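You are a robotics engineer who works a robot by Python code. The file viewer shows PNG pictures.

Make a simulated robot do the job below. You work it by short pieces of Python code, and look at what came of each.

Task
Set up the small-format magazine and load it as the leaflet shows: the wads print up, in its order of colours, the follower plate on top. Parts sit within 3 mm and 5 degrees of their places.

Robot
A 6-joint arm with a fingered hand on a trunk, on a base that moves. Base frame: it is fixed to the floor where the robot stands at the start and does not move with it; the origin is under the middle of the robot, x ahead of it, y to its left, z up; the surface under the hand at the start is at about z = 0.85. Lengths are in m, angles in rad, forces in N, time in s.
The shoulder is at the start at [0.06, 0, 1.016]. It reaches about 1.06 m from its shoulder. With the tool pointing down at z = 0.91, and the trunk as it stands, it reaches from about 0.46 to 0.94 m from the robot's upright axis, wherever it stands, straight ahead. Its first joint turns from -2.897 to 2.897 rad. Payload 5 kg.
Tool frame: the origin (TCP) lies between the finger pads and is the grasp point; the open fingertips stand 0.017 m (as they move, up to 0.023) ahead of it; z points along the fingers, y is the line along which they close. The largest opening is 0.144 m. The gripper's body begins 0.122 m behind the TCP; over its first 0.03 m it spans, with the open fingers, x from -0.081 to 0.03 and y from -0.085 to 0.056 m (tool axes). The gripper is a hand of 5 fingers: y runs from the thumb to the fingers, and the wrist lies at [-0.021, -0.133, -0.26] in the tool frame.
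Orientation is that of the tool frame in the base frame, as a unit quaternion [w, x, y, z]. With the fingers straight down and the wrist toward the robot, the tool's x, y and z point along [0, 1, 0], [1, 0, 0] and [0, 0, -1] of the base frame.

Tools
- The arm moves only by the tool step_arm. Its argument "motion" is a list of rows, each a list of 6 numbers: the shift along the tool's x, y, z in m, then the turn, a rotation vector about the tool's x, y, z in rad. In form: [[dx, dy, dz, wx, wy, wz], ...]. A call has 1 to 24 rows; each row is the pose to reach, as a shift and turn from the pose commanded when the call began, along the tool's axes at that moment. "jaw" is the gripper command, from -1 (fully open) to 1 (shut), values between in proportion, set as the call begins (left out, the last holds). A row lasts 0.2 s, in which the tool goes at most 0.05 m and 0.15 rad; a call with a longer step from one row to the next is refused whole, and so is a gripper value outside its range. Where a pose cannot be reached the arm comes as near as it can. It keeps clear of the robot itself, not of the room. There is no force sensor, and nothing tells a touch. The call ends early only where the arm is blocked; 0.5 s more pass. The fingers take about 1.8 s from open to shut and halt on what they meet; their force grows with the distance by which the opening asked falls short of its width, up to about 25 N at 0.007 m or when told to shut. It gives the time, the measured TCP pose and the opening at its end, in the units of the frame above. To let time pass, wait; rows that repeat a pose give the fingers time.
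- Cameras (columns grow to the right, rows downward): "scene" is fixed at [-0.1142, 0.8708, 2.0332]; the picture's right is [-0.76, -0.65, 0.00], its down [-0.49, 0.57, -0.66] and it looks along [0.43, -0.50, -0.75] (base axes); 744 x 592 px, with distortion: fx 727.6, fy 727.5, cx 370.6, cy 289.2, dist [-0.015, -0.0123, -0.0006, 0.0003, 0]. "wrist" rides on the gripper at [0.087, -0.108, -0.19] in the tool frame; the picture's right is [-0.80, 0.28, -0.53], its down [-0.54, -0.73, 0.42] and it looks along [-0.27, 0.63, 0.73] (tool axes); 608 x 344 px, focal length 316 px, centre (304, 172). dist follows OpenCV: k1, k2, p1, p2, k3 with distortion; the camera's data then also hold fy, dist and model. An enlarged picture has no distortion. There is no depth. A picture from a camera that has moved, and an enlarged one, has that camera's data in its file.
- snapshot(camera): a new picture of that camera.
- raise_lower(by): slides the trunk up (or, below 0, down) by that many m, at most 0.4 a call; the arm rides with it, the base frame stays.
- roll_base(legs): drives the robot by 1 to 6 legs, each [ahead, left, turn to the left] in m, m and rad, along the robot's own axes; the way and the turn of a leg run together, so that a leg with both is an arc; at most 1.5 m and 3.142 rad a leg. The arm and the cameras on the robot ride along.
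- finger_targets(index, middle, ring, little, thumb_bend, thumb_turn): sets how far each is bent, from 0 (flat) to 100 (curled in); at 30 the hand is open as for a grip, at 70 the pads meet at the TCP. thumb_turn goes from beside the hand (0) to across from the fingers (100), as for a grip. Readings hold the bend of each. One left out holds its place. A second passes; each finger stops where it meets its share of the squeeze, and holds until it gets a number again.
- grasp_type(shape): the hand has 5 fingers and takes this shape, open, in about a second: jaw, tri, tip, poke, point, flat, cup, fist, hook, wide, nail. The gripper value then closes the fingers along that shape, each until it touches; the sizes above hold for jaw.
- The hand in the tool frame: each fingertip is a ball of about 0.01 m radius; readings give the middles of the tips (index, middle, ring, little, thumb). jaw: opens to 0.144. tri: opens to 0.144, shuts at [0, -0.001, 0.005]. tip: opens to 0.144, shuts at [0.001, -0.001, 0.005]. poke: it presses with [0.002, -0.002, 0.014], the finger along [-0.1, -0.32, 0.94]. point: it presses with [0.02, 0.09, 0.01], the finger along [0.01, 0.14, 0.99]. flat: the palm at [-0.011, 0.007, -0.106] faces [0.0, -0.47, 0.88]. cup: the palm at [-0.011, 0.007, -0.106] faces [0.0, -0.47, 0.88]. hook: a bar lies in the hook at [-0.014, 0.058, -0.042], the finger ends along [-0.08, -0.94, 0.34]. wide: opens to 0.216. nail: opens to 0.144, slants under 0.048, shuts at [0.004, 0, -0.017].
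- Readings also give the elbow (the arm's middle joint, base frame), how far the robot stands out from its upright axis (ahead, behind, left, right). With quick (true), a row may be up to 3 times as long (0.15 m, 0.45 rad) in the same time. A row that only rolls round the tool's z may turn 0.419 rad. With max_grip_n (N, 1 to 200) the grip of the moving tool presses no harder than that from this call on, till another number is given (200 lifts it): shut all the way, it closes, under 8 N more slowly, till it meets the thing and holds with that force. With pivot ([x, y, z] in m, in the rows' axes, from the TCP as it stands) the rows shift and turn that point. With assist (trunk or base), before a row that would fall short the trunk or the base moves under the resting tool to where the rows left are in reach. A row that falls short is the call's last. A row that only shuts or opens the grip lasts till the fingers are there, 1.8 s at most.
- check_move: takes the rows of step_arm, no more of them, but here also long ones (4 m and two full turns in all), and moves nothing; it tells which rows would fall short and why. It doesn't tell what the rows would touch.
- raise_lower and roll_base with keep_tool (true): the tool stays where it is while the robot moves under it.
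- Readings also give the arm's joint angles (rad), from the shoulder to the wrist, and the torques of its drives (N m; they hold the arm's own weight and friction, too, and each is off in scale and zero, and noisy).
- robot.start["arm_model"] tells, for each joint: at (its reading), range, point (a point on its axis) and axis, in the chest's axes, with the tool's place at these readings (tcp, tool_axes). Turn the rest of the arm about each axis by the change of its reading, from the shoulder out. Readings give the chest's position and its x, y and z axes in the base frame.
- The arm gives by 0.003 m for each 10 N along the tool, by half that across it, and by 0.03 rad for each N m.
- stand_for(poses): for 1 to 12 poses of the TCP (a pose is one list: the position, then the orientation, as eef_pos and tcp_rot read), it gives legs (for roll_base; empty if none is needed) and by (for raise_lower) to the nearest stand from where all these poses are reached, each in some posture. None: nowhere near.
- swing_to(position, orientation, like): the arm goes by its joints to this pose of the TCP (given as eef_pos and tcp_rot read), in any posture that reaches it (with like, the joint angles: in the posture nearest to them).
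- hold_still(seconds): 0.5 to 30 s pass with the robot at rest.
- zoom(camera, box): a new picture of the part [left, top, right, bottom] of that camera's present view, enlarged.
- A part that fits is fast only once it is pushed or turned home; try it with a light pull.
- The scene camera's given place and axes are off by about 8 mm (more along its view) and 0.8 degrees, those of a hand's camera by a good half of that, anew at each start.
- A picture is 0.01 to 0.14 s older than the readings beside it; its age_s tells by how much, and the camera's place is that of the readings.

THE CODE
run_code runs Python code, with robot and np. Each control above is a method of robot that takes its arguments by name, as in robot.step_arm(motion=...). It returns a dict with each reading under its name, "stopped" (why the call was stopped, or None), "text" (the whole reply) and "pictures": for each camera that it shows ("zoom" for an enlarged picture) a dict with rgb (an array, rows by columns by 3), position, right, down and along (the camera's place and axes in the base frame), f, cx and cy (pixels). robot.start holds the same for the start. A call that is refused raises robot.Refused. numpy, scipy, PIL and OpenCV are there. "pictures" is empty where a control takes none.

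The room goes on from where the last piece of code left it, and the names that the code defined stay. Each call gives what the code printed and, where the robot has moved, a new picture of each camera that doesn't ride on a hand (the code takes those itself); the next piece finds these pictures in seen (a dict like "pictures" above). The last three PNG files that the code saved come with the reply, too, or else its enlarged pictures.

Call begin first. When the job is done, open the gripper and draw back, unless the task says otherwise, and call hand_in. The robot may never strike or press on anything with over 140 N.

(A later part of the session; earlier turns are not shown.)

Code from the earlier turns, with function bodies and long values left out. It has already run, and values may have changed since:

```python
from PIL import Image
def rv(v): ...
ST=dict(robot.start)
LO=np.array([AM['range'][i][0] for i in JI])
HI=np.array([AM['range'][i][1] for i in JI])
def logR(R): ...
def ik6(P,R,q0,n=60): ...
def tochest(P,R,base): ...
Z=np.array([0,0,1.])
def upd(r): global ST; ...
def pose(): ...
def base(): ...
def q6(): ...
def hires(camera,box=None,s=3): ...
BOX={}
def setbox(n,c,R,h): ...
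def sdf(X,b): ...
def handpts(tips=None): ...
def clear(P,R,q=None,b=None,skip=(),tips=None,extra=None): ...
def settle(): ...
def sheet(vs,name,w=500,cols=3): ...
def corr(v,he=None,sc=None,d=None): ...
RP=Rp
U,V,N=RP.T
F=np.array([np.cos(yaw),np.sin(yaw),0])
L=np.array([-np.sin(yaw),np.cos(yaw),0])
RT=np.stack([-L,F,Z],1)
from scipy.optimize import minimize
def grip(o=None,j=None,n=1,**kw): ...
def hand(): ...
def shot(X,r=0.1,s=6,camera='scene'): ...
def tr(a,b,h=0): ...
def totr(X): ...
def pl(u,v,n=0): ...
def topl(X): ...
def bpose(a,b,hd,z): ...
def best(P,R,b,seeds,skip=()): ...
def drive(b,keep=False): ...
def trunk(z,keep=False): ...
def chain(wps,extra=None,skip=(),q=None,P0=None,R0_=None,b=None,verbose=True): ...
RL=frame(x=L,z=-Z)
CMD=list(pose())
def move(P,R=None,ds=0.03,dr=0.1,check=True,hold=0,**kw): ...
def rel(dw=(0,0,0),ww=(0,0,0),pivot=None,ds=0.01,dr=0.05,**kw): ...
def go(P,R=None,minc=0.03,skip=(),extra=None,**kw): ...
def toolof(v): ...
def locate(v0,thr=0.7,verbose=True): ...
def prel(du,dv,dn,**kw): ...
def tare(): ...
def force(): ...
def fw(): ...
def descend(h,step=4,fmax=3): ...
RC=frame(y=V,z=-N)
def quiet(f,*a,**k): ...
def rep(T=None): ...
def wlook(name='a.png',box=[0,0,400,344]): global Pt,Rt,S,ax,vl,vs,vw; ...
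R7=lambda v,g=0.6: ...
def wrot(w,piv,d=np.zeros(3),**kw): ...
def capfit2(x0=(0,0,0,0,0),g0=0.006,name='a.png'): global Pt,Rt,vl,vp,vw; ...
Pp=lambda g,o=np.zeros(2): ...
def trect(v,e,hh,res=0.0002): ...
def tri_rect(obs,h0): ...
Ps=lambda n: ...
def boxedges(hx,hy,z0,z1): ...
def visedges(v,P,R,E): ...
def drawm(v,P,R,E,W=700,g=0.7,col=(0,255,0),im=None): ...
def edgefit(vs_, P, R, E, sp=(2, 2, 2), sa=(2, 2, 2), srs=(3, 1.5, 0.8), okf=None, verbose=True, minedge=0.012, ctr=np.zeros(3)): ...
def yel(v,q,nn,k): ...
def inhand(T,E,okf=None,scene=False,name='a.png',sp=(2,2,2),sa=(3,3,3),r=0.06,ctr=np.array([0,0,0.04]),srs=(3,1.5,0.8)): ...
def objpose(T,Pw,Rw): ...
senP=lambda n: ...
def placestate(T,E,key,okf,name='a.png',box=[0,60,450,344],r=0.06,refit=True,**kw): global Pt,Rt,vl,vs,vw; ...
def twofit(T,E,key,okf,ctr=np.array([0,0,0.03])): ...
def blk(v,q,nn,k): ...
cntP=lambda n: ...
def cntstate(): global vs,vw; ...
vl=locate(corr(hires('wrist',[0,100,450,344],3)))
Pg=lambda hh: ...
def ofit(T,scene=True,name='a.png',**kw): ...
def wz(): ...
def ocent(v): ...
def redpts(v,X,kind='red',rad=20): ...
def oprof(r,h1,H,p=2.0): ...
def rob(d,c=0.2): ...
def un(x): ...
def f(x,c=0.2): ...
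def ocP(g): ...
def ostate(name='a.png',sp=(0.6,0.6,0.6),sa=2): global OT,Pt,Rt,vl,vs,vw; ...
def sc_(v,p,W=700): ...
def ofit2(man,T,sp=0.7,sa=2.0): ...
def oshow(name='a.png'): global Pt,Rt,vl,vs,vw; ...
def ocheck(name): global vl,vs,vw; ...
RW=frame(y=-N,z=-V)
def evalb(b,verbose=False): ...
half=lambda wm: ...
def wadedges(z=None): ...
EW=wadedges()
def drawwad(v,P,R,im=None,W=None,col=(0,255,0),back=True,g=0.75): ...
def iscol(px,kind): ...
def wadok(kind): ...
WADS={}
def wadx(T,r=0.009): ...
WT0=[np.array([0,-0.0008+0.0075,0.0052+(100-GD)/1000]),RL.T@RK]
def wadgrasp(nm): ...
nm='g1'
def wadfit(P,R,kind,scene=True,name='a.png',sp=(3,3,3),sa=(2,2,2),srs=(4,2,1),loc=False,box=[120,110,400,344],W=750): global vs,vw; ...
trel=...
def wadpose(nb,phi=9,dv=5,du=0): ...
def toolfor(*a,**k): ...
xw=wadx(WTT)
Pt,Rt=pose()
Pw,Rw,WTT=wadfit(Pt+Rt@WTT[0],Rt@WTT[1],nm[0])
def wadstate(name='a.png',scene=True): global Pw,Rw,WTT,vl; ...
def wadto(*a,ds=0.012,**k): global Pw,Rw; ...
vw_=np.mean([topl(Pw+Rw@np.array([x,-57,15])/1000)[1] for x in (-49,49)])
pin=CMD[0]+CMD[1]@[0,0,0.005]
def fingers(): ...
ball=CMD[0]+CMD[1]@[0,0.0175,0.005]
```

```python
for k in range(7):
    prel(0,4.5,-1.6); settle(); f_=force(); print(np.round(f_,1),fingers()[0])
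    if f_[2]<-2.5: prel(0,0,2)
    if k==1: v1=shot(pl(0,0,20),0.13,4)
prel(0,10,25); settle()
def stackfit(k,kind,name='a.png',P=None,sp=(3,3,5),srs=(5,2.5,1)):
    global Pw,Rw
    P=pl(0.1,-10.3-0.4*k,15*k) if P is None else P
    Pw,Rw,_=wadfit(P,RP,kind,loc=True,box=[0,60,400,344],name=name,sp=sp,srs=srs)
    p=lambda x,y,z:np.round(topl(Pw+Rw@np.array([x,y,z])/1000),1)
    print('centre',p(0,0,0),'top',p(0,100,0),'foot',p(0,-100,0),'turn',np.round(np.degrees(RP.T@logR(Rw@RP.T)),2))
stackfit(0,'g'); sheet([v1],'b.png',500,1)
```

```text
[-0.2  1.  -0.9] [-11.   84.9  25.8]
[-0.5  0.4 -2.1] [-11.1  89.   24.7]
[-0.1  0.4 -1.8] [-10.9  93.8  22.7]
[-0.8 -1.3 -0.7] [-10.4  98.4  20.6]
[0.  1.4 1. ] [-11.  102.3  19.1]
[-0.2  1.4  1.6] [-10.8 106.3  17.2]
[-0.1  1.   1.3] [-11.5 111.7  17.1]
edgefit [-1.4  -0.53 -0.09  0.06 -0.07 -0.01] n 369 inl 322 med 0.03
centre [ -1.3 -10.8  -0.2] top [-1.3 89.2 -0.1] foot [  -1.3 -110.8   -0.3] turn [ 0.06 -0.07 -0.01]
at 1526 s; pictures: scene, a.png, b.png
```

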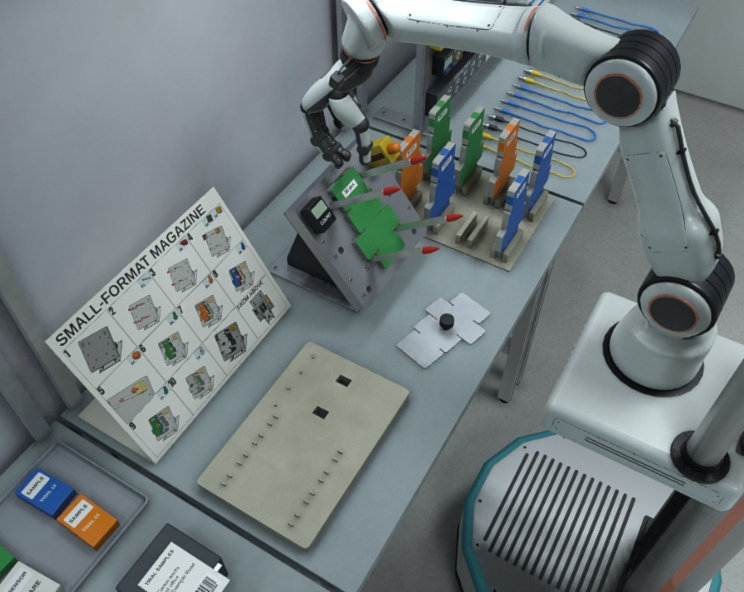

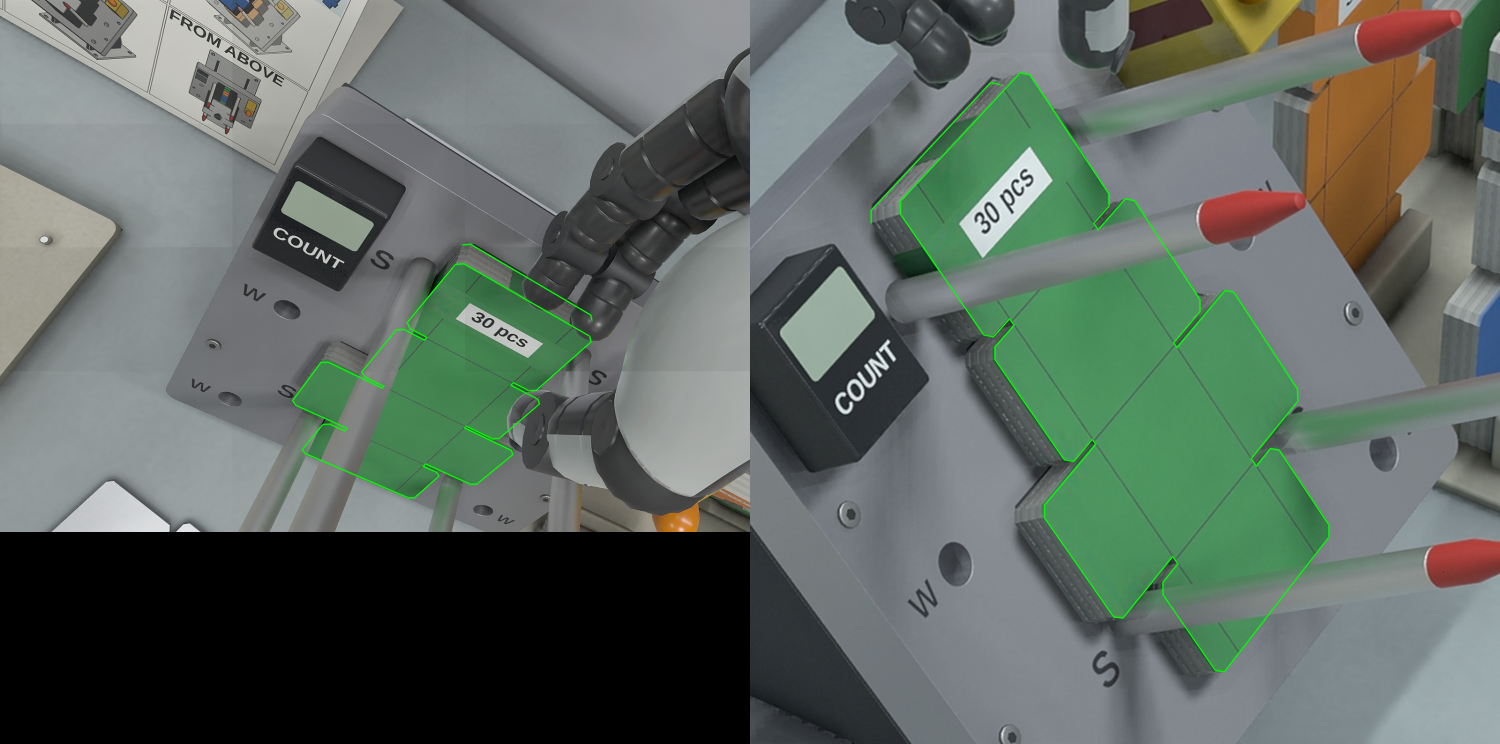

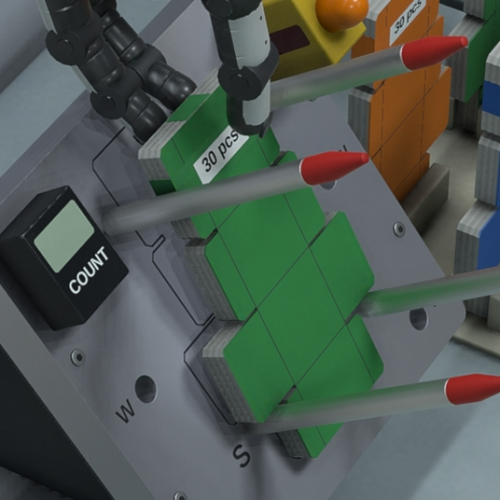

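```python
STK=[]
STK.append((nm,Pw.copy(),Rw.copy()))
def leave():
    P=topl(CMD[0]); go(pl(0,135,max(P[2]+20,200)),CMD[1],minc=0.01); upd(robot.grasp_type(shape='tri')); grip(0.040,max_grip_n=25)
def pickwad(nm_):
    global nm,WTT,Pw,Rw,xw
    nm=nm_; P,R=wadgrasp(nm); a_,b_,_=totr(P)
    go(tr(520,-20,400),RL); go(P+0.10*Z,R); go(P+0.035*Z,R,minc=0.005,ds=0.02); settle()
    Pw,Rw,T_=wadfit(*WADS[nm],nm[0],scene=False,sa=(.5,.5,.5),name='c.png',W=500)
    e=(CMD[0]+CMD[1]@(T_[0]+T_[1]@[0,0.086,0.0075]))-(WADS[nm][0]+WADS[nm][1]@[0,0.086,0.0075]); print('offset',np.round(RT.T@e*1000,1))
    if np.linalg.norm(e)>0.005: raise Exception('wad moved')
    move(P+e+0.016*Z,R,ds=0.008); settle(); tare()
    if not descend(totr(P+e)[2],8,2.5): raise Exception('touch')
    grip(j=1,max_grip_n=20); settle()
    if not 0.007<ST['opening']<0.016: raise Exception('opening %s'%ST['opening'])
    rel([0,0,0.004]); settle(); f_=fw(); print(np.round(f_,1),ST['opening'])
    if f_[2]>5: raise Exception('stuck')
    rel([0,0,0.038],ds=0.008); settle(); del BOX[nm]
    Pt,Rt=pose(); Pw,Rw,WTT=wadfit(Pt+Rt@WT0[0],Rt@WT0[1],nm[0],scene=False,name=None); trel(WTT); xw=wadx(WTT)
def carry():
    a_,b_,_=totr(CMD[0]); W1=toolfor(240,15,45,140); W2=toolfor(212,7.5,6)
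    go(tr(a_,b_,300),ds=0.025,extra=xw,minc=0.006,skip=('rack',)); go(tr(a_,b_,408),ds=0.025,extra=xw,minc=0.006)
    if a_>700 or b_>0: go(tr(600,-60,415),extra=xw,ds=0.025,minc=0.015)
    go(*W1,extra=xw,ds=0.025,dr=0.06,minc=0.02); go(*W2,extra=xw,ds=0.02,dr=0.05,minc=0.015); settle()
def sag(n): return 0.5+0.027*n
def slide(k):
    n0=15*k; wadstate(None); wadto(195,9.5,3); 
    if n0+25<125: wadto(135,9.5,3); wadstate(None); wadto(135,9.5,3,ds=0.004)
    wadto(n0+25,9.5,5-sag(n0+45)); wadstate(None); wadto(n0+7,9.5,3-sag(n0+28),ds=0.006); wadstate()
setbox('stack',pl(0,-10,7.5),RP,[0.063,0.1,0.0075])
leave(); pickwad('g3'); carry(); slide(1)
```

```text
edgefit [ 1.21  0.7  -0.3  -0.14 -0.16 -0.23] n 126 inl 98 med 0.04
offset [ 2.9 -1.6  2.7]
cmd [741.3  39.3 180.2] d [-1.7  3.6 -2. ] F [-0.   0.   0.2] op 0.0396
[ 0.1 -0.3  2.1] 0.0094
edgefit [-0.87  0.42  2.14 -0.06 -0.02  0.25] n 196 inl 181 med 0.02
in hand: top [-0.6 -2.1  5.7] turn [ 0.01 -0.22 -0.06]
edgefit [-0.82 -0.15  1.66  2.72  1.06  0.75] n 410 inl 335 med 0.09
top [ -1.5  66.7 232.6] wingL [-48.5 -61.8 225.9] wingR [ 49.5 -60.2 223.9] bottom [   0.7 -100.6  202.6] turn [10.18  1.23  0.83]
in hand: top [-0.5 -2.6  6. ] turn [-2.75 -1.01 -1.03]
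edgefit [-0.83 -0.31  0.78  0.34  0.44 -1.09] n 404 inl 317 med 0.08
top [ -0.5  63.1 162.8] wingL [-52.  -63.6 156. ] wingR [ 46.  -65.5 155.1] bottom [  -4.  -104.3  133.4] turn [ 9.96  0.44 -1.15]
in hand: top [-1.  -2.6  6.1] turn [-3.14  0.03 -1.35]
edgefit [-1.71 -0.35  1.99  0.52  0.38  0.2 ] n 342 inl 256 med 0.13
top [-0.4 64.9 69. ] wingL [-48.9 -62.9  61.4] wingR [ 49.1 -62.6  61.6] bottom [   0.2 -102.5   39.3] turn [10.06 -0.1   0.2 ]
in hand: top [ 0.2 -2.3  6.7] turn [-3.53 -0.23 -1.67]
edgefit [-1.32 -0.15  2.    0.35  0.12 -0.08] n 337 inl 250 med 0.09
top [ 0.7 62.2 50. ] wingL [-48.1 -65.6  43.6] wingR [ 49.9 -65.4  43.6] bottom [   1.  -105.4   21.6] turn [9.62 0.   0.12]
in hand: top [ 0.2 -2.   7.3] turn [-3.68 -0.25 -1.72]
at 1564 s; pictures: scene, c.png, a.png
```

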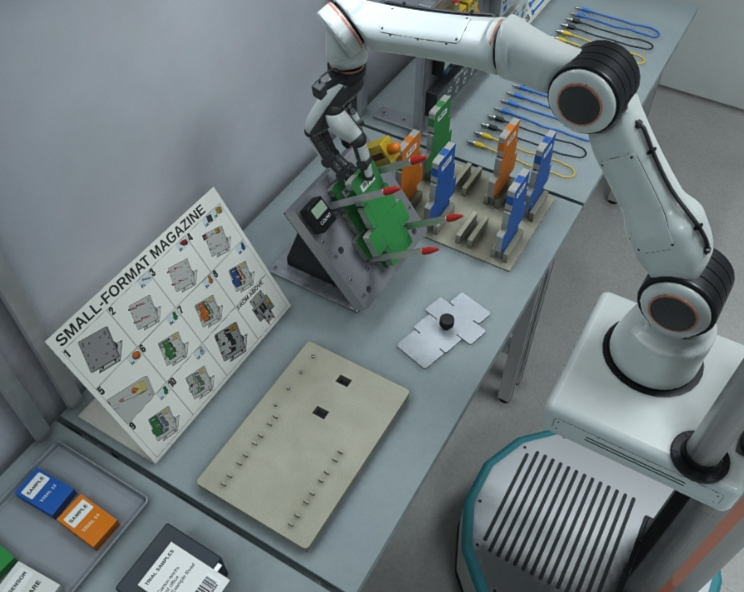

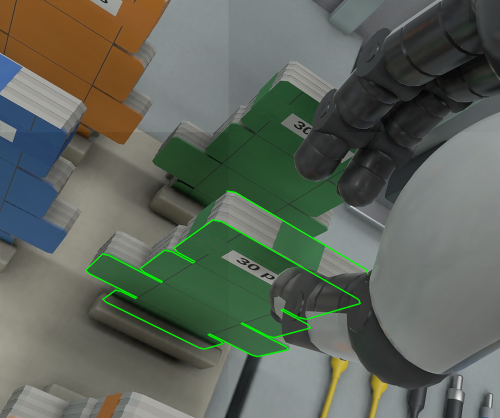

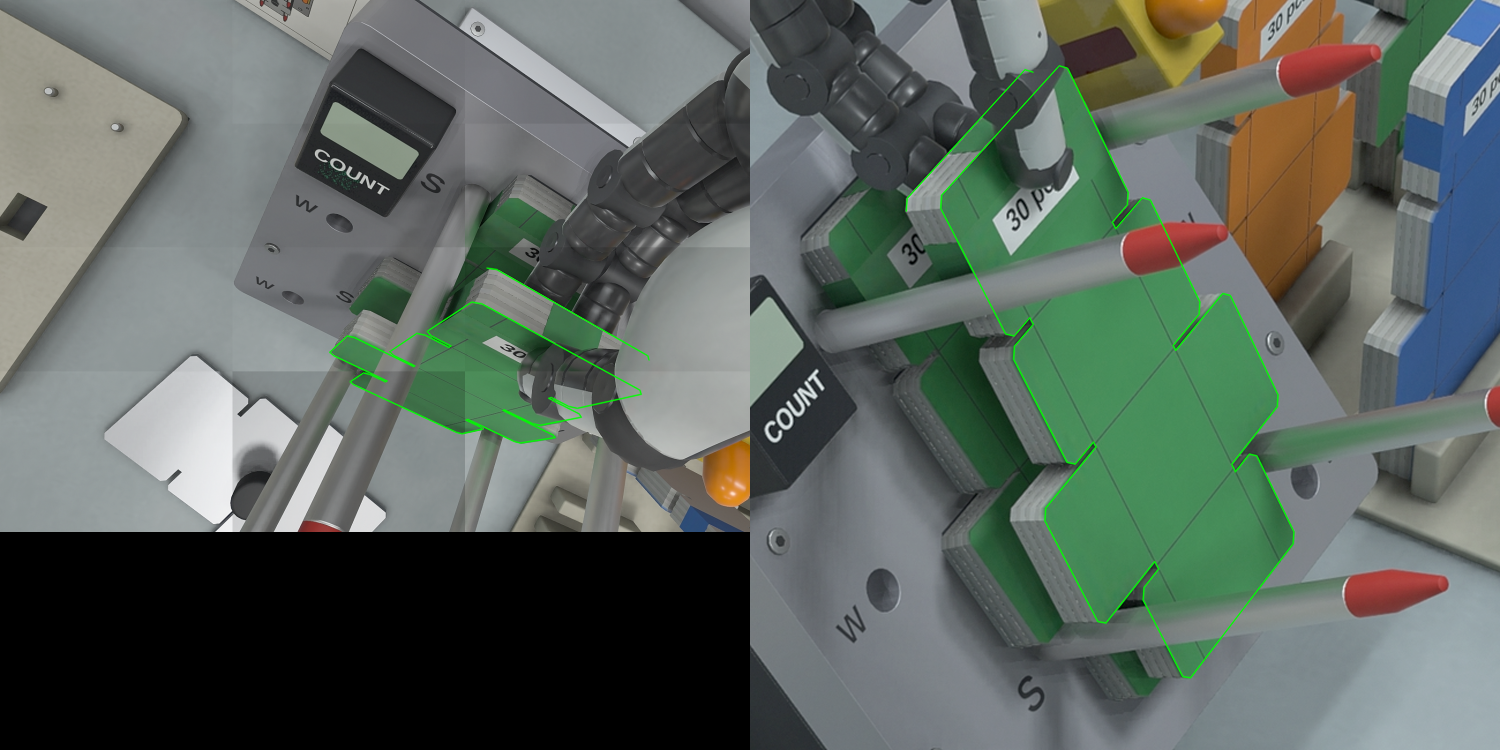

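```python
def setdown(k,du=0.0):
    n0=15*k; nw=n0+28
    wadto(n0+6,9.5,1.0-sag(nw),du,ds=0.004); wadstate(None); wadto(n0+6,9.5,-0.5-sag(nw),du,ds=0.004)
    grip(j=1,max_grip_n=6); settle(); upd(robot.finger_targets(thumb_bend=58)); settle(); print(fingers()[0]); wadstate('b.png')
def slipout(k):
    n0=15*k; ball=CMD[0]+CMD[1]@[0,0.0165,0.005]; wrot(U*np.radians(8),ball,dr=0.03); settle(); tare()
    b_=topl(ball); tgt=max(n0+17,30)
    steps=[(0,1,(tgt-b_[2])/3)]*3+[(0,5,-1.0)]*3+[(0,5,-2)]*3
    for s_ in steps:
        prel(*s_); settle(); f_=force()
        if f_[2]<-2.8: print('touch',np.round(f_,1),fingers()[0]); prel(0,0,2.5); settle()
    print(fingers()[0]); prel(0,12,10); prel(0,0,20); settle()
    stackfit(k,nm[0]); STK.append((nm,Pw.copy(),Rw.copy())); setbox('stack',pl(0,-10,(n0+15)/2),RP,[0.063,0.1,(n0+15)/2000])
setdown(1); slipout(1)
```

```text
edgefit [-1.15  1.5   2.4   0.23 -0.39  0.05] n 339 inl 254 med 0.1
top [ 0.5 60.7 50.1] wingL [-48.1 -67.1  42.7] wingR [ 49.9 -66.8  43.3] bottom [   1.2 -106.7   20.8] turn [ 9.91 -0.38  0.2 ]
in hand: top [-0.  -2.1  7.2] turn [-3.83 -0.32 -1.36]
[-10.7  73.9  43.1]
edgefit [-0.88  2.2   6.9   3.13 -1.48  0.45] n 283 inl 224 med 0.08
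top [ 0.8 58.6 52.8] wingL [-47.5 -68.8  38.9] wingR [ 50.5 -68.5  41.6] bottom [   2.3 -107.4   16.4] turn [12.38 -1.53  0.36]
in hand: top [-0.5 -7.4  6.6] turn [-6.84 -0.84  0.09]
touch [ 0.7  0.  -2.9] [-11.3  75.8  36.2]
[-11.8 105.2  28.1]
edgefit [ 1.56 -0.56 -0.12  0.07 -0.   -0.02] n 347 inl 306 med 0.02
centre [  1.6 -11.3  14.8] top [ 1.7 88.7 14.9] foot [   1.6 -111.3   14.7] turn [ 0.07 -0.   -0.02]
at 1584 s; pictures: scene, b.png, a.png
```

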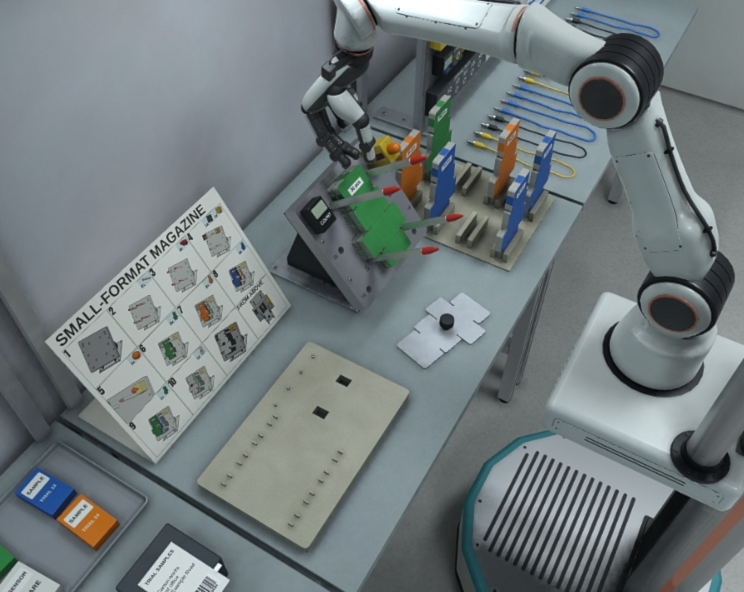

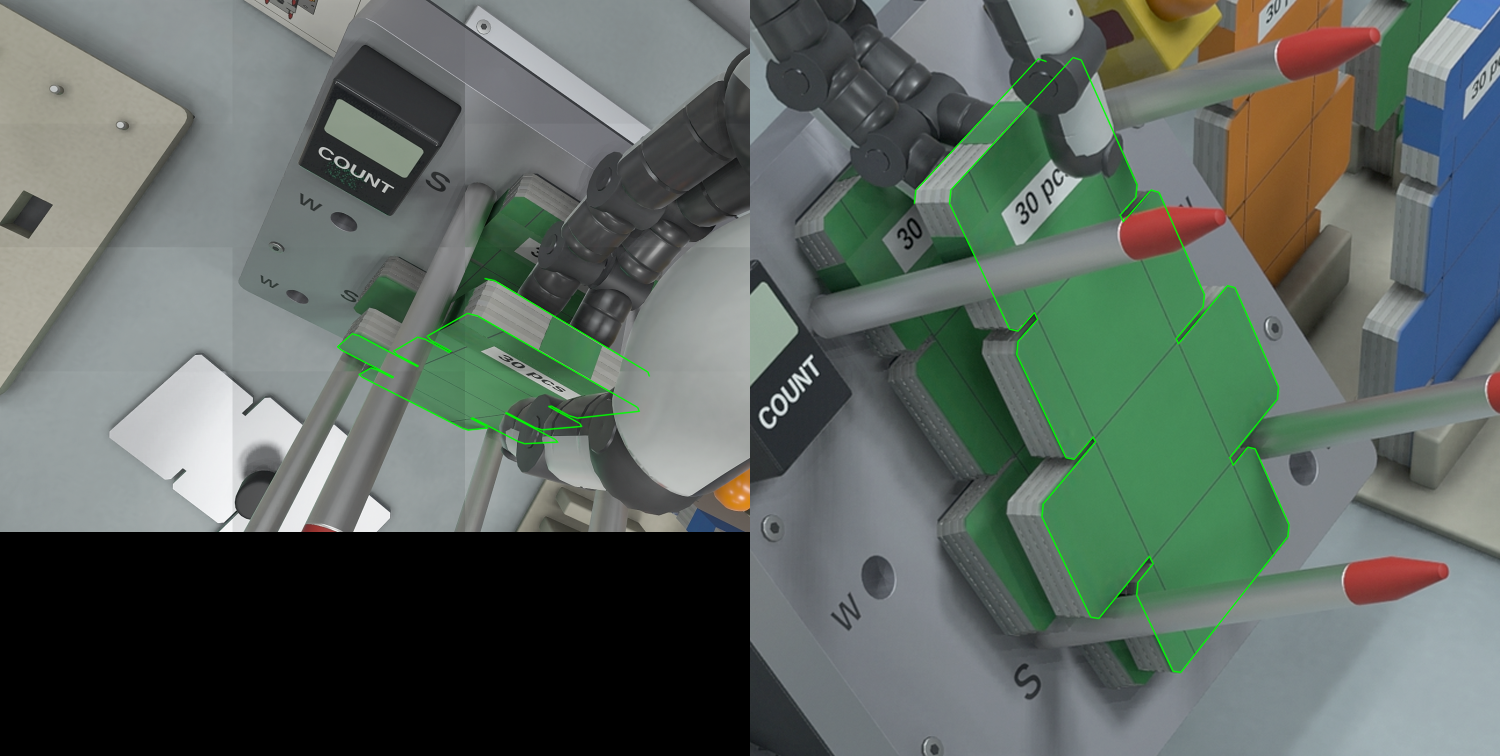

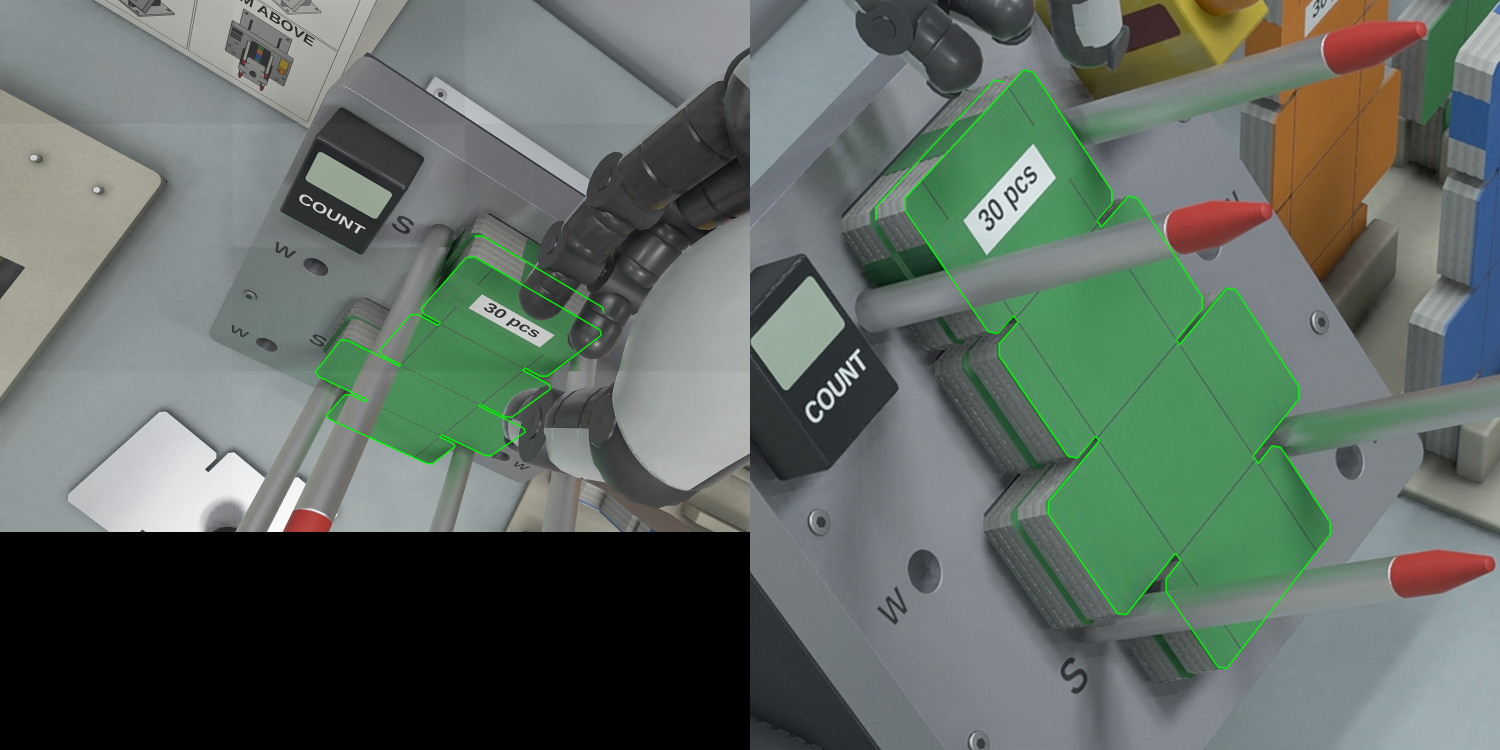

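```python
go(pl(0,135,200),CMD[1],minc=0.01); go(tr(500,-20,400),RL); upd(robot.grasp_type(shape='poke')); grip(j=1); settle(); hand()
PK=np.array(ST['fingertips']); qn=q6(); bn=base()
def searchpoke(X,side,nS=1500):
    out=[]; rg=np.random.default_rng(1)
    for i in range(nS):
        R=rv(Z*rg.uniform(-1.2,1.2))@rv(F*rg.uniform(-0.9,0.9))@rv(L*rg.uniform(-1.0,0.6))@RL
        P=X-R@PK[0]; hp=handpts(PK); Xs=hp[:,:3]@R.T+P; far=np.linalg.norm(Xs-X,axis=1)>0.03
        c1=min(float((sdf(Xs[far],bb)-hp[far,3]).min()) for k_,bb in BOX.items())
        if c1<0.008: continue
        q,e,s=ik6(*tochest(P,R,bn),qn,40)
        if e>1e-4 or q[1]<-0.3 or s<0.08 or np.min(np.minimum(q-LO,HI-q))<0.15: continue
        c2=clear(P,R,q,skip=('stack','plate'),tips=PK)
        out.append((round(min(c1+0.008,c2[0]),3),round(c1,3),c2[1],np.round(q,2),round(float(s),2),R))
    out.sort(key=lambda t:-t[0]); 
    for o in out[:4]: print(o[:5],'z',np.round(RP.T@o[5][:,2],2),'y',np.round(RP.T@o[5][:,1],2))
    return out
oR=searchpoke(pl(76,-35,27),1); oL=searchpoke(pl(-76,-35,14),-1)
```

```text
poke 0.0 [71.0, 93.0, 95.0, 96.0, 100.0, 100.0] [[0.0025, -0.0002, 0.0038], [-0.0116, -0.0045, -0.0668], [-0.0365, -0.0104, -0.0776], [-0.0521, -0.0119, -0.0883], [0.0083, -0.0038, -0.0589]]
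(0.011, 0.011, 'sensor', array([ 0.1 ,  0.1 ,  2.4 ,  1.12, -0.45,  0.18]), 0.08) z [-0.18 -0.34 -0.92] y [ 0.89  0.33 -0.3 ]
(0.027, 0.019, 'rod_ll', array([-0.58,  0.63,  2.24, -2.56,  1.83,  1.89]), 0.24) z [ 0.66 -0.06 -0.75] y [ 0.03  1.   -0.05]
(0.027, 0.019, 'rod_ll', array([-0.47,  0.58,  2.41,  1.32, -1.84, -0.21]), 0.16) z [ 0.59  0.1  -0.8 ] y [-0.34  0.93 -0.14]
(0.026, 0.018, 'rod_ll', array([-0.61,  0.67,  2.14, -2.4 ,  1.87,  1.98]), 0.24) z [ 0.65 -0.11 -0.75] y [0.23 0.97 0.06]
(0.025, 0.018, 'rod_ul', array([-0.5 ,  0.48,  2.37, -2.68,  1.56,  1.87]), 0.21) z [ 0.58 -0.09 -0.81] y [-0.16  0.96 -0.22]
at 1590 s; pictures: scene
```

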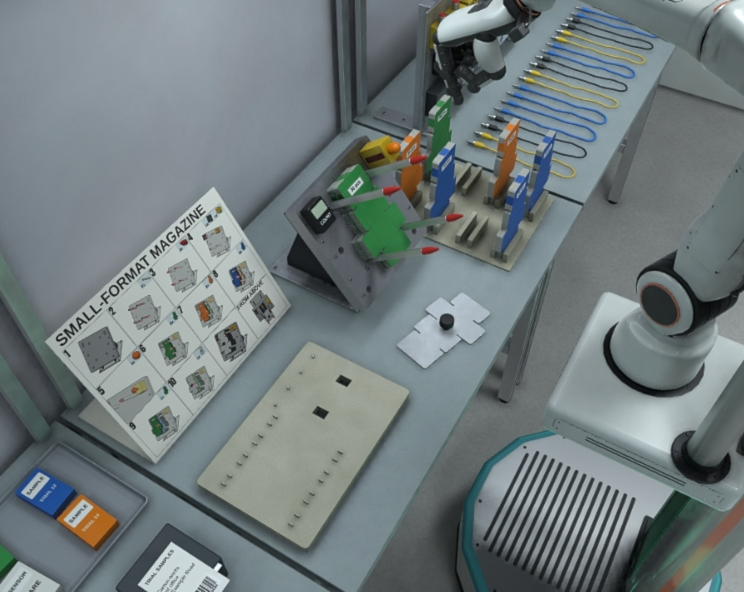

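```python
def searchclear(X,nS=4000,tips=None):
    tips=PK if tips is None else tips; out=[]; rg=np.random.default_rng(2); hp=handpts(tips)
    for i in range(nS):
        R=rv(V*rg.uniform(-0.9,0.9))@rv(U*rg.uniform(-0.9,0.5))@rv(N*rg.uniform(-1.6,1.6))@RC
        P=X-R@tips[0]; Xs=hp[:,:3]@R.T+P; far=np.linalg.norm(Xs-X,axis=1)>0.05
        d={k_:float((sdf(Xs[far],bb)-hp[far,3]).min()) for k_,bb in BOX.items()}; k_=min(d,key=d.get); out.append((round(d[k_],3),k_,R))
    out.sort(key=lambda t:-t[0]); return out
XR=pl(76,-40,27); oc=searchclear(XR,2500)
for c1,k_,R in oc[:14]:
    P=XR-R@PK[0]; r=[]
    for a_,b_,z in ((346,-556,1.175),(346,-556,0.95),(346,-750,1.0),(200,-650,1.0),(100,-631,1.0)):
        b=bpose(a_,b_,0,z); s,q=best(P,R,b,[(0,1.2,0),(1.2,1.4,-2),(-1.2,1.4,1),(0.5,1.0,-1)])
        r.append(None if q is None else (s,clear(P,R,q,b,skip=('stack','plate'),tips=PK)[0]))
    print(c1,k_,'z',np.round(RP.T@R[:,2],2),'y',np.round(RP.T@R[:,1],2),r)
Image.fromarray(np.zeros((8,8,3),np.uint8)).save('a.png')
```

```text
0.02 rod_lr z [-0.25 -0.28 -0.92] y [ 0.94  0.14 -0.3 ] [(0.043, 0.02), (0.11, 0.02), (0.138, 0.02), (0.104, 0.02), (0.114, 0.02)]
0.019 rod_lr z [-0.22 -0.3  -0.93] y [ 0.91  0.28 -0.31] [(0.035, 0.019), (0.099, 0.019), (0.118, 0.019), (0.073, 0.019), (0.084, 0.019)]
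0.018 b1 z [-0.3  -0.28 -0.91] y [ 0.82  0.41 -0.39] [(0.026, 0.018), (0.06, 0.018), (0.067, 0.018), (0.055, 0.018), (0.091, 0.018)]
0.017 rod_lr z [-0.19 -0.29 -0.94] y [ 0.84  0.45 -0.31] [(0.024, 0.017), None, (0.085, 0.017), (0.029, 0.017), (0.053, 0.017)]
0.017 rod_lr z [-0.04 -0.12 -0.99] y [-0.41  0.91 -0.09] [None, (0.066, -0.002), (0.051, -0.002), (0.178, -0.002), (0.185, -0.002)]
0.016 b1 z [-0.34 -0.28 -0.9 ] y [ 0.91  0.14 -0.39] [(0.044, 0.016), (0.112, 0.016), (0.136, 0.016), (0.115, 0.016), (0.134, 0.016)]
0.015 b1 z [-0.36 -0.16 -0.92] y [ 0.89  0.25 -0.39] [(0.021, 0.015), None, (0.06, 0.015), (0.054, 0.015), (0.092, 0.015)]
0.015 sensor z [-0.09 -0.12 -0.99] y [-0.57  0.82 -0.04] [None, (0.09, 0.0), (0.056, 0.0), (0.193, 0.0), (0.171, 0.0)]
0.015 rod_lr z [-0.34 -0.19 -0.92] y [ 0.8   0.45 -0.4 ] [None, None, (0.016, 0.015), (0.061, 0.015), (0.101, 0.015)]
0.015 b1 z [-0.36 -0.19 -0.92] y [ 0.83  0.38 -0.4 ] [None, None, (0.033, 0.015), (0.057, 0.015), (0.098, 0.015)]
0.015 b1 z [-0.34 -0.25 -0.91] y [ 0.82  0.4  -0.41] [(0.025, 0.015), (0.051, 0.015), (0.053, 0.015), (0.061, 0.015), (0.1, 0.015)]
0.015 rod_ur z [-0.27 -0.37 -0.89] y [ 0.94  0.09 -0.33] [(0.06, 0.015), (0.135, 0.015), (0.154, 0.015), (0.152, 0.015), (0.165, 0.015)]
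0.014 rod_lr z [-0.33 -0.12 -0.94] y [ 0.93  0.1  -0.34] [(0.023, 0.014), None, (0.086, 0.014), (0.056, 0.014), (0.084, 0.014)]
0.014 sensor z [-0.32 -0.32 -0.89] y [ 0.81  0.39 -0.43] [(0.034, 0.014), (0.075, 0.014), (0.088, 0.014), (0.079, 0.014), (0.111, 0.014)]
at 1590 s; pictures: a.png
```

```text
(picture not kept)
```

```python
upd(robot.grasp_type(shape='tri')); grip(0.07,max_grip_n=25); settle(); hand(); TD=np.array(ST['fingertips'])
def dragpose(n,v=55,p=55,u=0):
    R=rv(U*np.radians(p))@RW; return pl(u,v,n+10.5)-R@TD[:2].mean(0),R
for p in (45,55,65):
    for v_ in (45,60):
        print(p,v_,'thumb',np.round(topl(dragpose(30,v_,p)[0]+dragpose(30,v_,p)[1]@TD[4]))); chain([(pl(0,150,230),rv(U*np.radians(30))@RW),dragpose(190,v_+20,p),dragpose(30,v_,p)],skip=('stack',))
```

```text
tri 0.0702 [50.0, 50.0, 95.0, 96.0, 50.0, 100.0] [[0.0123, 0.0447, 0.0057], [-0.0123, 0.045, 0.0054], [-0.0347, -0.0102, -0.0778], [-0.0522, -0.0123, -0.0871], [0.0002, -0.0465, 0.0036]]
45 45 thumb [ -0. -18. 106.]
   [ 0.1  -0.08  1.66 -0.29  1.24 -0.46] {'s': 0.182, 'j2': -0.19, 'c': (0.072, 'rod_ur')}
   [ 0.15 -0.48  2.29  0.02  0.67 -0.44] {'s': 0.103, 'j2': -0.48, 'c': (0.024, 'rod_ul')}
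   [ 0.11 -0.02  2.19  0.27  0.26 -0.47] {'s': 0.061, 'j2': -0.45, 'c': (-0.007, 'rod_ur')}
45 60 thumb [ -0.  -3. 106.]
   [ 0.1  -0.08  1.66 -0.29  1.24 -0.46] {'s': 0.182, 'j2': -0.19, 'c': (0.072, 'rod_ur')}
   [ 0.15 -0.46  2.25  0.    0.69 -0.43] {'s': 0.108, 'j2': -0.46, 'c': (0.026, 'rod_ul')}
   [ 0.11 -0.02  2.15  0.22  0.29 -0.43] {'s': 0.07, 'j2': -0.43, 'c': (0.004, 'rod_ur')}
55 45 thumb [ -0. -29.  94.]
   [ 0.1  -0.08  1.66 -0.29  1.24 -0.46] {'s': 0.182, 'j2': -0.19, 'c': (0.072, 'rod_ur')}
   [ 0.18 -0.58  2.46  0.3   0.41 -0.59] {'s': 0.06, 'j2': -0.58, 'c': (0.024, 'rod_ul')}
   [ 0.12 -0.06  2.34  2.24  0.14 -2.39] {'s': 0.022, 'j2': -0.55, 'c': (-0.015, 'rod_ur')}
55 60 thumb [ -0. -14.  94.]
   [ 0.1  -0.08  1.66 -0.29  1.24 -0.46] {'s': 0.182, 'j2': -0.19, 'c': (0.072, 'rod_ur')}
   [ 0.17 -0.56  2.42  0.27  0.43 -0.56] {'s': 0.063, 'j2': -0.56, 'c': (0.026, 'rod_ul')}
   [ 0.12 -0.06  2.31  2.    0.12 -2.13] {'s': 0.021, 'j2': -0.53, 'c': (-0.011, 'rod_ur')}
65 45 thumb [ -0. -37.  81.]
   [ 0.1  -0.08  1.66 -0.29  1.24 -0.46] {'s': 0.182, 'j2': -0.19, 'c': (0.072, 'rod_ur')}
   None ('ik', 1.0)
65 60 thumb [ -0. -22.  81.]
   [ 0.1  -0.08  1.66 -0.29  1.24 -0.46] {'s': 0.182, 'j2': -0.19, 'c': (0.072, 'rod_ur')}
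   None ('ik', 1.0)
at 1594 s; pictures: scene
```

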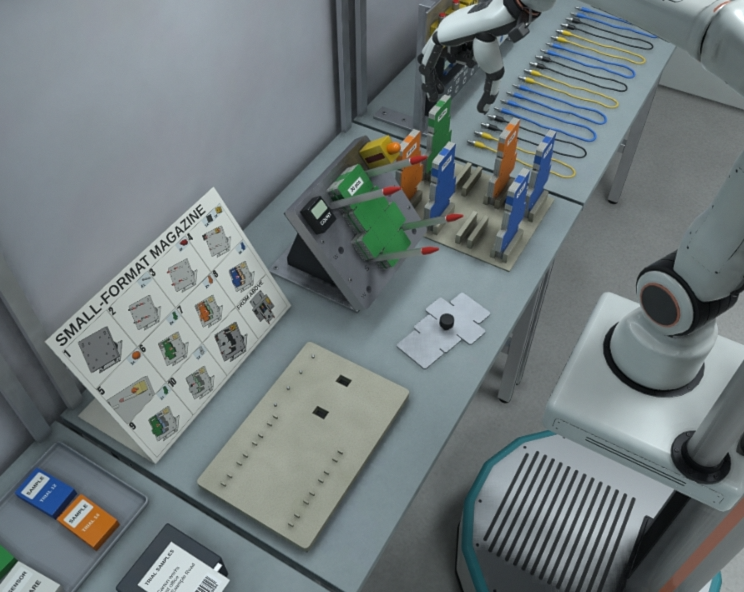

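```python
upd(robot.grasp_type(shape='poke')); grip(j=1); settle(); PK=np.array(ST['fingertips']); hp=handpts(PK)
def cl(X,R,soft=False):
    P=X-R@PK[0]; Xs=hp[:,:3]@R.T+P; far=np.linalg.norm(hp[:,:3]-PK[0],axis=1)>0.06
    d={k_:float((sdf(Xs[far],bb)-hp[far,3]).min()) for k_,bb in BOX.items()}; return min(d.values()) if not soft else sorted((round(v_,3),k_) for k_,v_ in d.items())[:4]
Rb_=oc[0][2]; XR=pl(76,-36,27)
s=minimize(lambda x:-cl(XR,rv(x)@Rb_),np.zeros(3),method='Nelder-Mead',options=dict(initial_simplex=np.vstack([np.zeros(3),0.1*np.eye(3)]),maxfev=300)); RPK=rv(s.x)@Rb_
print(cl(XR,RPK,True),np.round(RP.T@RPK,2))
pokeP=lambda u,v,n:(pl(u,v,n)-RPK@PK[0],RPK)
for z in (1.175,1.05,0.95,0.85):
    b=(*base()[:3],z); q,e,s_=ik6(*tochest(*pose(),b),q6()); print(z,np.round(q,2),e)
    chain([pokeP(110,30,230),pokeP(95,-10,130),pokeP(84,-36,27),pokeP(74,-36,27)],q=q,P0=pose()[0],R0_=pose()[1],b=b,skip=('stack',))
```

```text
[(0.024, 'b1'), (0.024, 'rod_lr'), (0.024, 'rod_ur'), (0.024, 'sensor')] [[-0.24  0.93 -0.28]
 [ 0.95  0.16 -0.28]
 [-0.21 -0.33 -0.92]]
1.175 [ 0.47 -0.19  1.86  0.07  1.06 -0.9 ] 7.0792394960047965e-09
   [ 0.36 -0.57  2.47 -0.33  0.48  1.13] {'s': 0.069, 'j2': -0.57, 'c': (0.064, 'rod_ur')}
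   [ 0.25 -0.27  2.51 -1.17  0.22  2.19] {'s': 0.038, 'j2': -0.55, 'c': (0.049, 'rod_ur')}
   None ('ik', 0.5625)
1.05 [ 0.47 -0.14  1.51 -0.11  1.41 -0.9 ] 3.194931381490484e-07
   [ 0.36 -0.6   2.19 -0.35  0.85  0.93] {'s': 0.104, 'j2': -0.6, 'c': (0.064, 'rod_ur')}
   [ 0.25 -0.43  2.31 -0.51  0.55  1.33] {'s': 0.093, 'j2': -0.59, 'c': (0.049, 'rod_ur')}
   [ 0.17 -0.15  2.29 -0.94  0.34  1.94] {'s': 0.07, 'j2': -0.42, 'c': (0.017, 'plate')}
   [ 0.14 -0.16  2.29 -0.98  0.36  1.98] {'s': 0.07, 'j2': -0.16, 'c': (0.017, 'plate')}
0.95 [ 0.47 -0.01  1.1  -0.26  1.75 -0.96] 3.9617050874341696e-07
   [ 0.36 -0.54  1.91 -0.41  1.12  0.82] {'s': 0.124, 'j2': -0.54, 'c': (0.064, 'rod_ur')}
   [ 0.25 -0.46  2.08 -0.47  0.83  1.11] {'s': 0.123, 'j2': -0.54, 'c': (0.049, 'rod_ur')}
   [ 0.17 -0.25  2.12 -0.62  0.59  1.45] {'s': 0.115, 'j2': -0.45, 'c': (0.017, 'plate')}
   [ 0.14 -0.26  2.13 -0.65  0.61  1.5 ] {'s': 0.115, 'j2': -0.26, 'c': (0.017, 'plate')}
0.85 [ 0.47  0.51  0.03 -0.74  2.61 -1.29] 0.021916770247895283
   None ('ik', 0.125)
at 1596 s; pictures: scene
```

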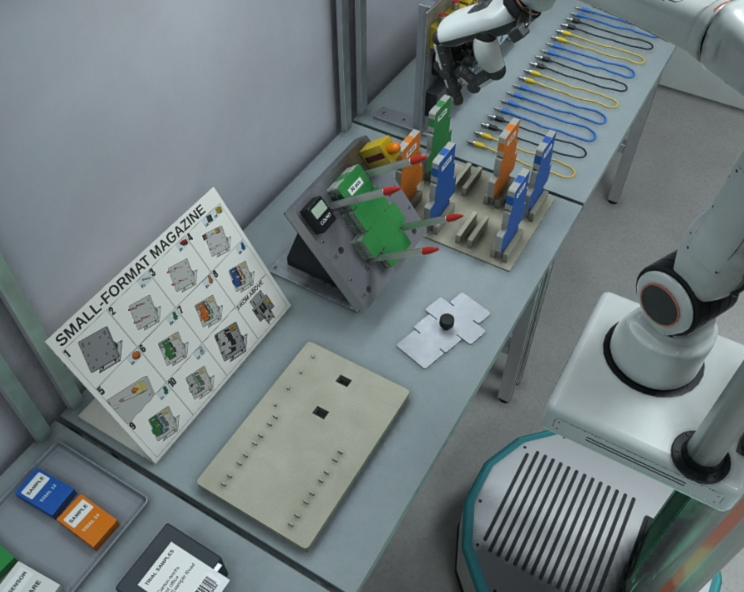

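```python
go(tr(500,20,430),RL); drive(bpose(346,-725,0,1.175)); trunk(1.05); settle(); CMD[:]=pose(); print(totr(CMD[0]))
wp=[pokeP(115,40,240),pokeP(97,-8,130),pokeP(86,-36,27)]
q=chain(wp+[pokeP(73,-36,27)],skip=('stack',))
go(*wp[0],minc=0.03); go(*wp[1],minc=0.02,ds=0.02); settle()
v1=shot(pl(70,-20,120),0.2,3); v2=corr(hires('wrist',[0,0,608,344],1.5)); sheet([v1,v2],'a.png',800,2)
```

```text
base [-0.2255, -0.0402, 0.182] [ 344.6388 -720.4043 -870.    ]
[ 499.0913 -149.5964  303.2   ]
   [ 0.23 -0.14  1.8  -0.49  0.79  1.16] {'s': 0.151, 'j2': -0.15, 'c': (0.072, 'rod_ur')}
   [ 0.16  0.04  1.87 -0.65  0.55  1.51] {'s': 0.127, 'j2': -0.13, 'c': (0.049, 'rod_ur')}
   [ 0.12  0.29  1.79 -0.88  0.43  1.85] {'s': 0.1, 'j2': 0.06, 'c': (0.016, 'b1')}
   [ 0.1   0.28  1.79 -0.91  0.44  1.89] {'s': 0.1, 'j2': 0.28, 'c': (0.017, 'b1')}
at 1608 s; pictures: scene, a.png
```

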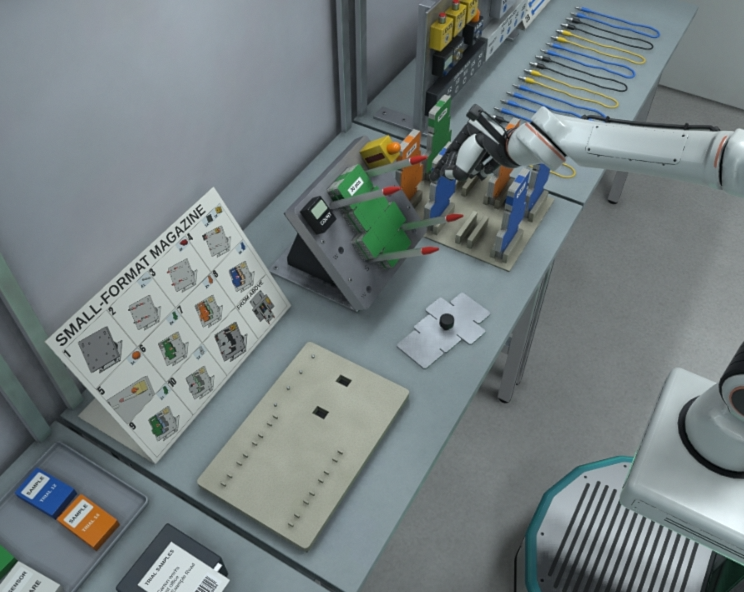

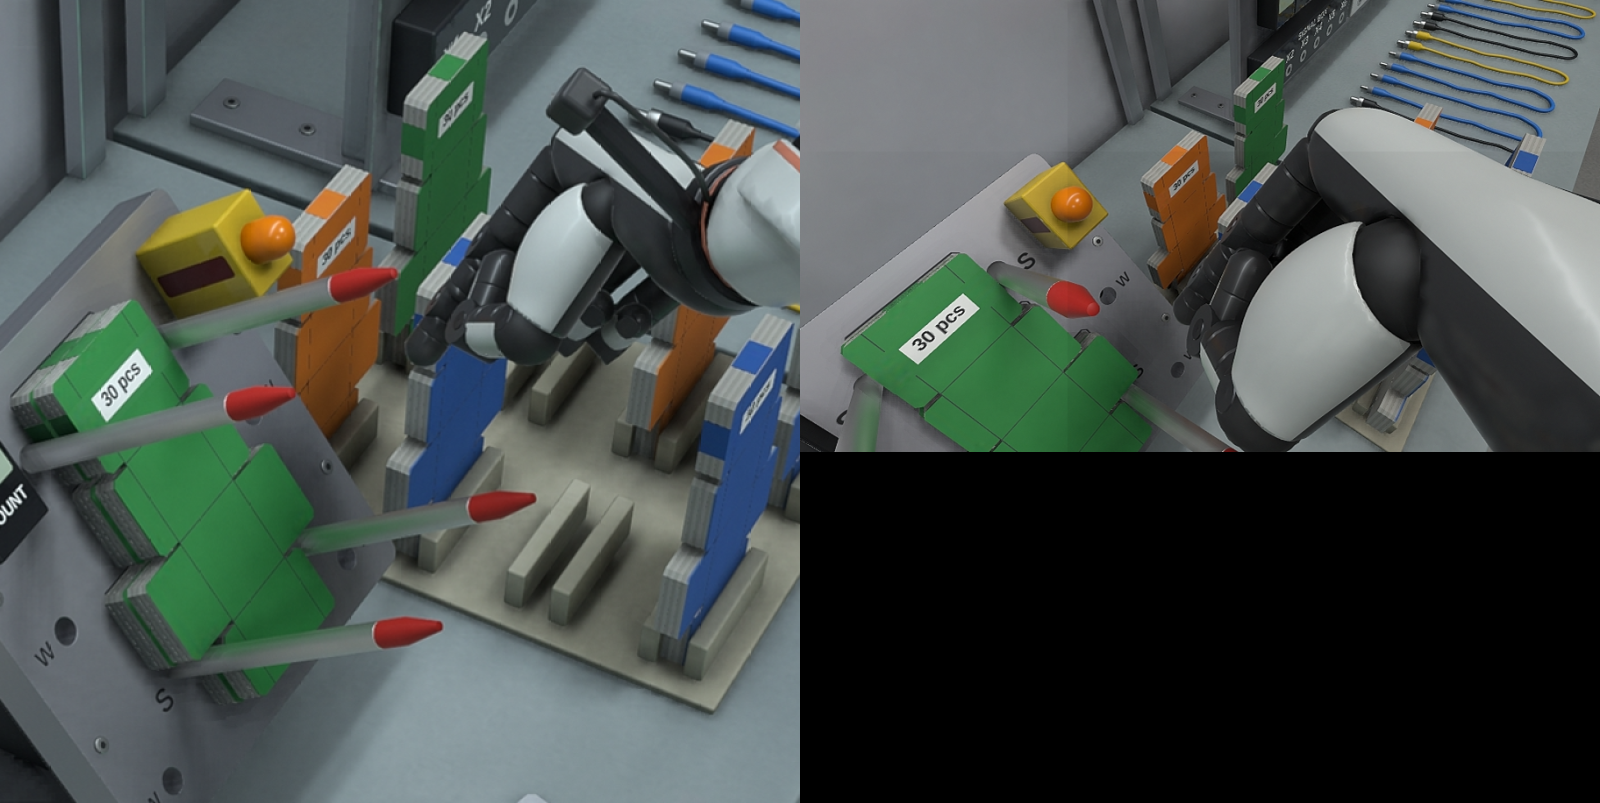

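```python
for t_ in (0.35,0.6,0.8,1.0):
    X=(1-t_)*np.array([97,-8,130])+t_*np.array([82,-36,26]); tare(); move(*pokeP(*X),ds=0.008); settle(); f_=force(); print(np.round(f_,1))
    if np.abs(f_).max()>4: raise Exception('touch')
def sceneonly(k,kind,P=None,name=None):
    P=STK[k][1] if P is None else P
    vs=shot(P+0.015*N,0.125,5); P2,R2=quiet(edgefit,[vs],P,RP,EW,sp=(3,0.3,0.1),sa=(.03,.03,0.5),okf=wadok(kind),srs=(2.5,1),ctr=np.array([0,-0.05,0.0075]))
    if name: sheet([dict(rgb=drawwad(vs,P2,R2,W=750))],name,750,1)
    return np.round(topl(P2),2),round(float(np.degrees(logR(R2@RP.T)@N)),2)
print(sceneonly(1,'g')); vl=locate(corr(hires('wrist',[0,60,400,344],3))); Pt,Rt=toolof(vl); print(topl(Pt+Rt@np.array(ST['fingertips'])[0]))
v1=shot(pl(60,-30,60),0.12,5); sheet([v1,vl],'a.png',750,2)
```

```text
[-0.2 -0.8  4.5]
Traceback (most recent call last):
  File "code234", line 3, in <module>
    if np.abs(f_).max()>4: raise Exception('touch')
                           ^^^^^^^^^^^^^^^^^^^^^^^^
Exception: touch
at 1609 s; pictures: scene
```

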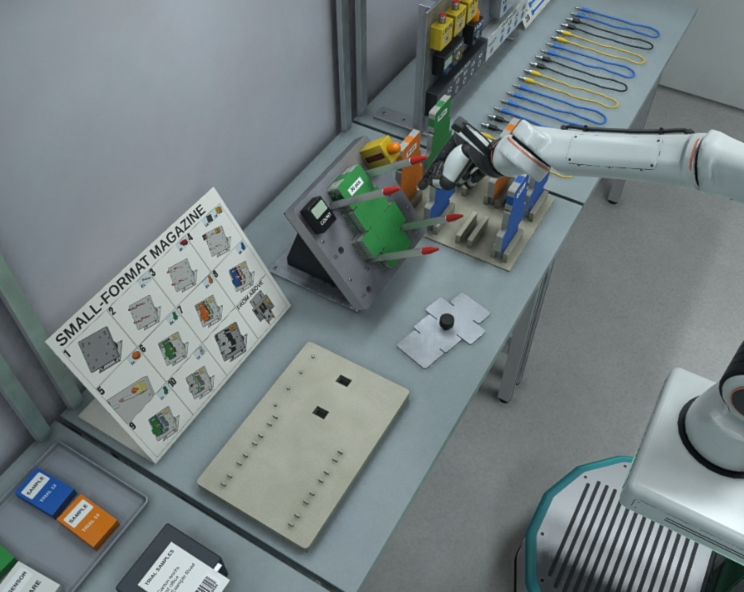

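```python
for t_ in (0.5,0.65,0.8,0.9,1.0):
    X=(1-t_)*np.array([97,-8,130])+t_*np.array([82,-36,26]); tare(); move(*pokeP(*X),ds=0.008); settle(); f_=force(); print(np.round(f_,1))
    if np.abs(f_[:2]).max()>3 or f_[2]<-2: raise Exception('touch')
def sceneonly(k,kind,P=None,name=None):
    P=STK[k][1] if P is None else P
    vs=shot(P+0.015*N,0.125,5); P2,R2=quiet(edgefit,[vs],P,RP,EW,sp=(3,0.3,0.1),sa=(.03,.03,0.5),okf=wadok(kind),srs=(2.5,1),ctr=np.array([0,-0.05,0.0075]))
    if name: sheet([dict(rgb=drawwad(vs,P2,R2,W=750))],name,750,1)
    return np.round(topl(P2),2),round(float(np.degrees(logR(R2@RP.T)@N)),2)
print(sceneonly(1,'g')); vl=locate(corr(hires('wrist',[0,60,400,344],3))); Pt,Rt=toolof(vl); print(topl(Pt+Rt@np.array(ST['fingertips'])[0]))
v1=shot(pl(60,-30,60),0.12,5); sheet([v1,vl],'a.png',750,2)
```

```text
[-0.9 -0.4  1.8]
[ 0.7 -0.3  1.3]
[-0.3 -0.3  2.8]
[-0.4 -0.   0.2]
[-0.2 -0.3  0.8]
(array([  1.68, -11.3 ,  14.79]), 0.01)
locate: few 1 [-0.0003  0.0008 -0.0013]
[ 82.8452 -34.0671  25.1545]
at 1617 s; pictures: scene, a.png
```

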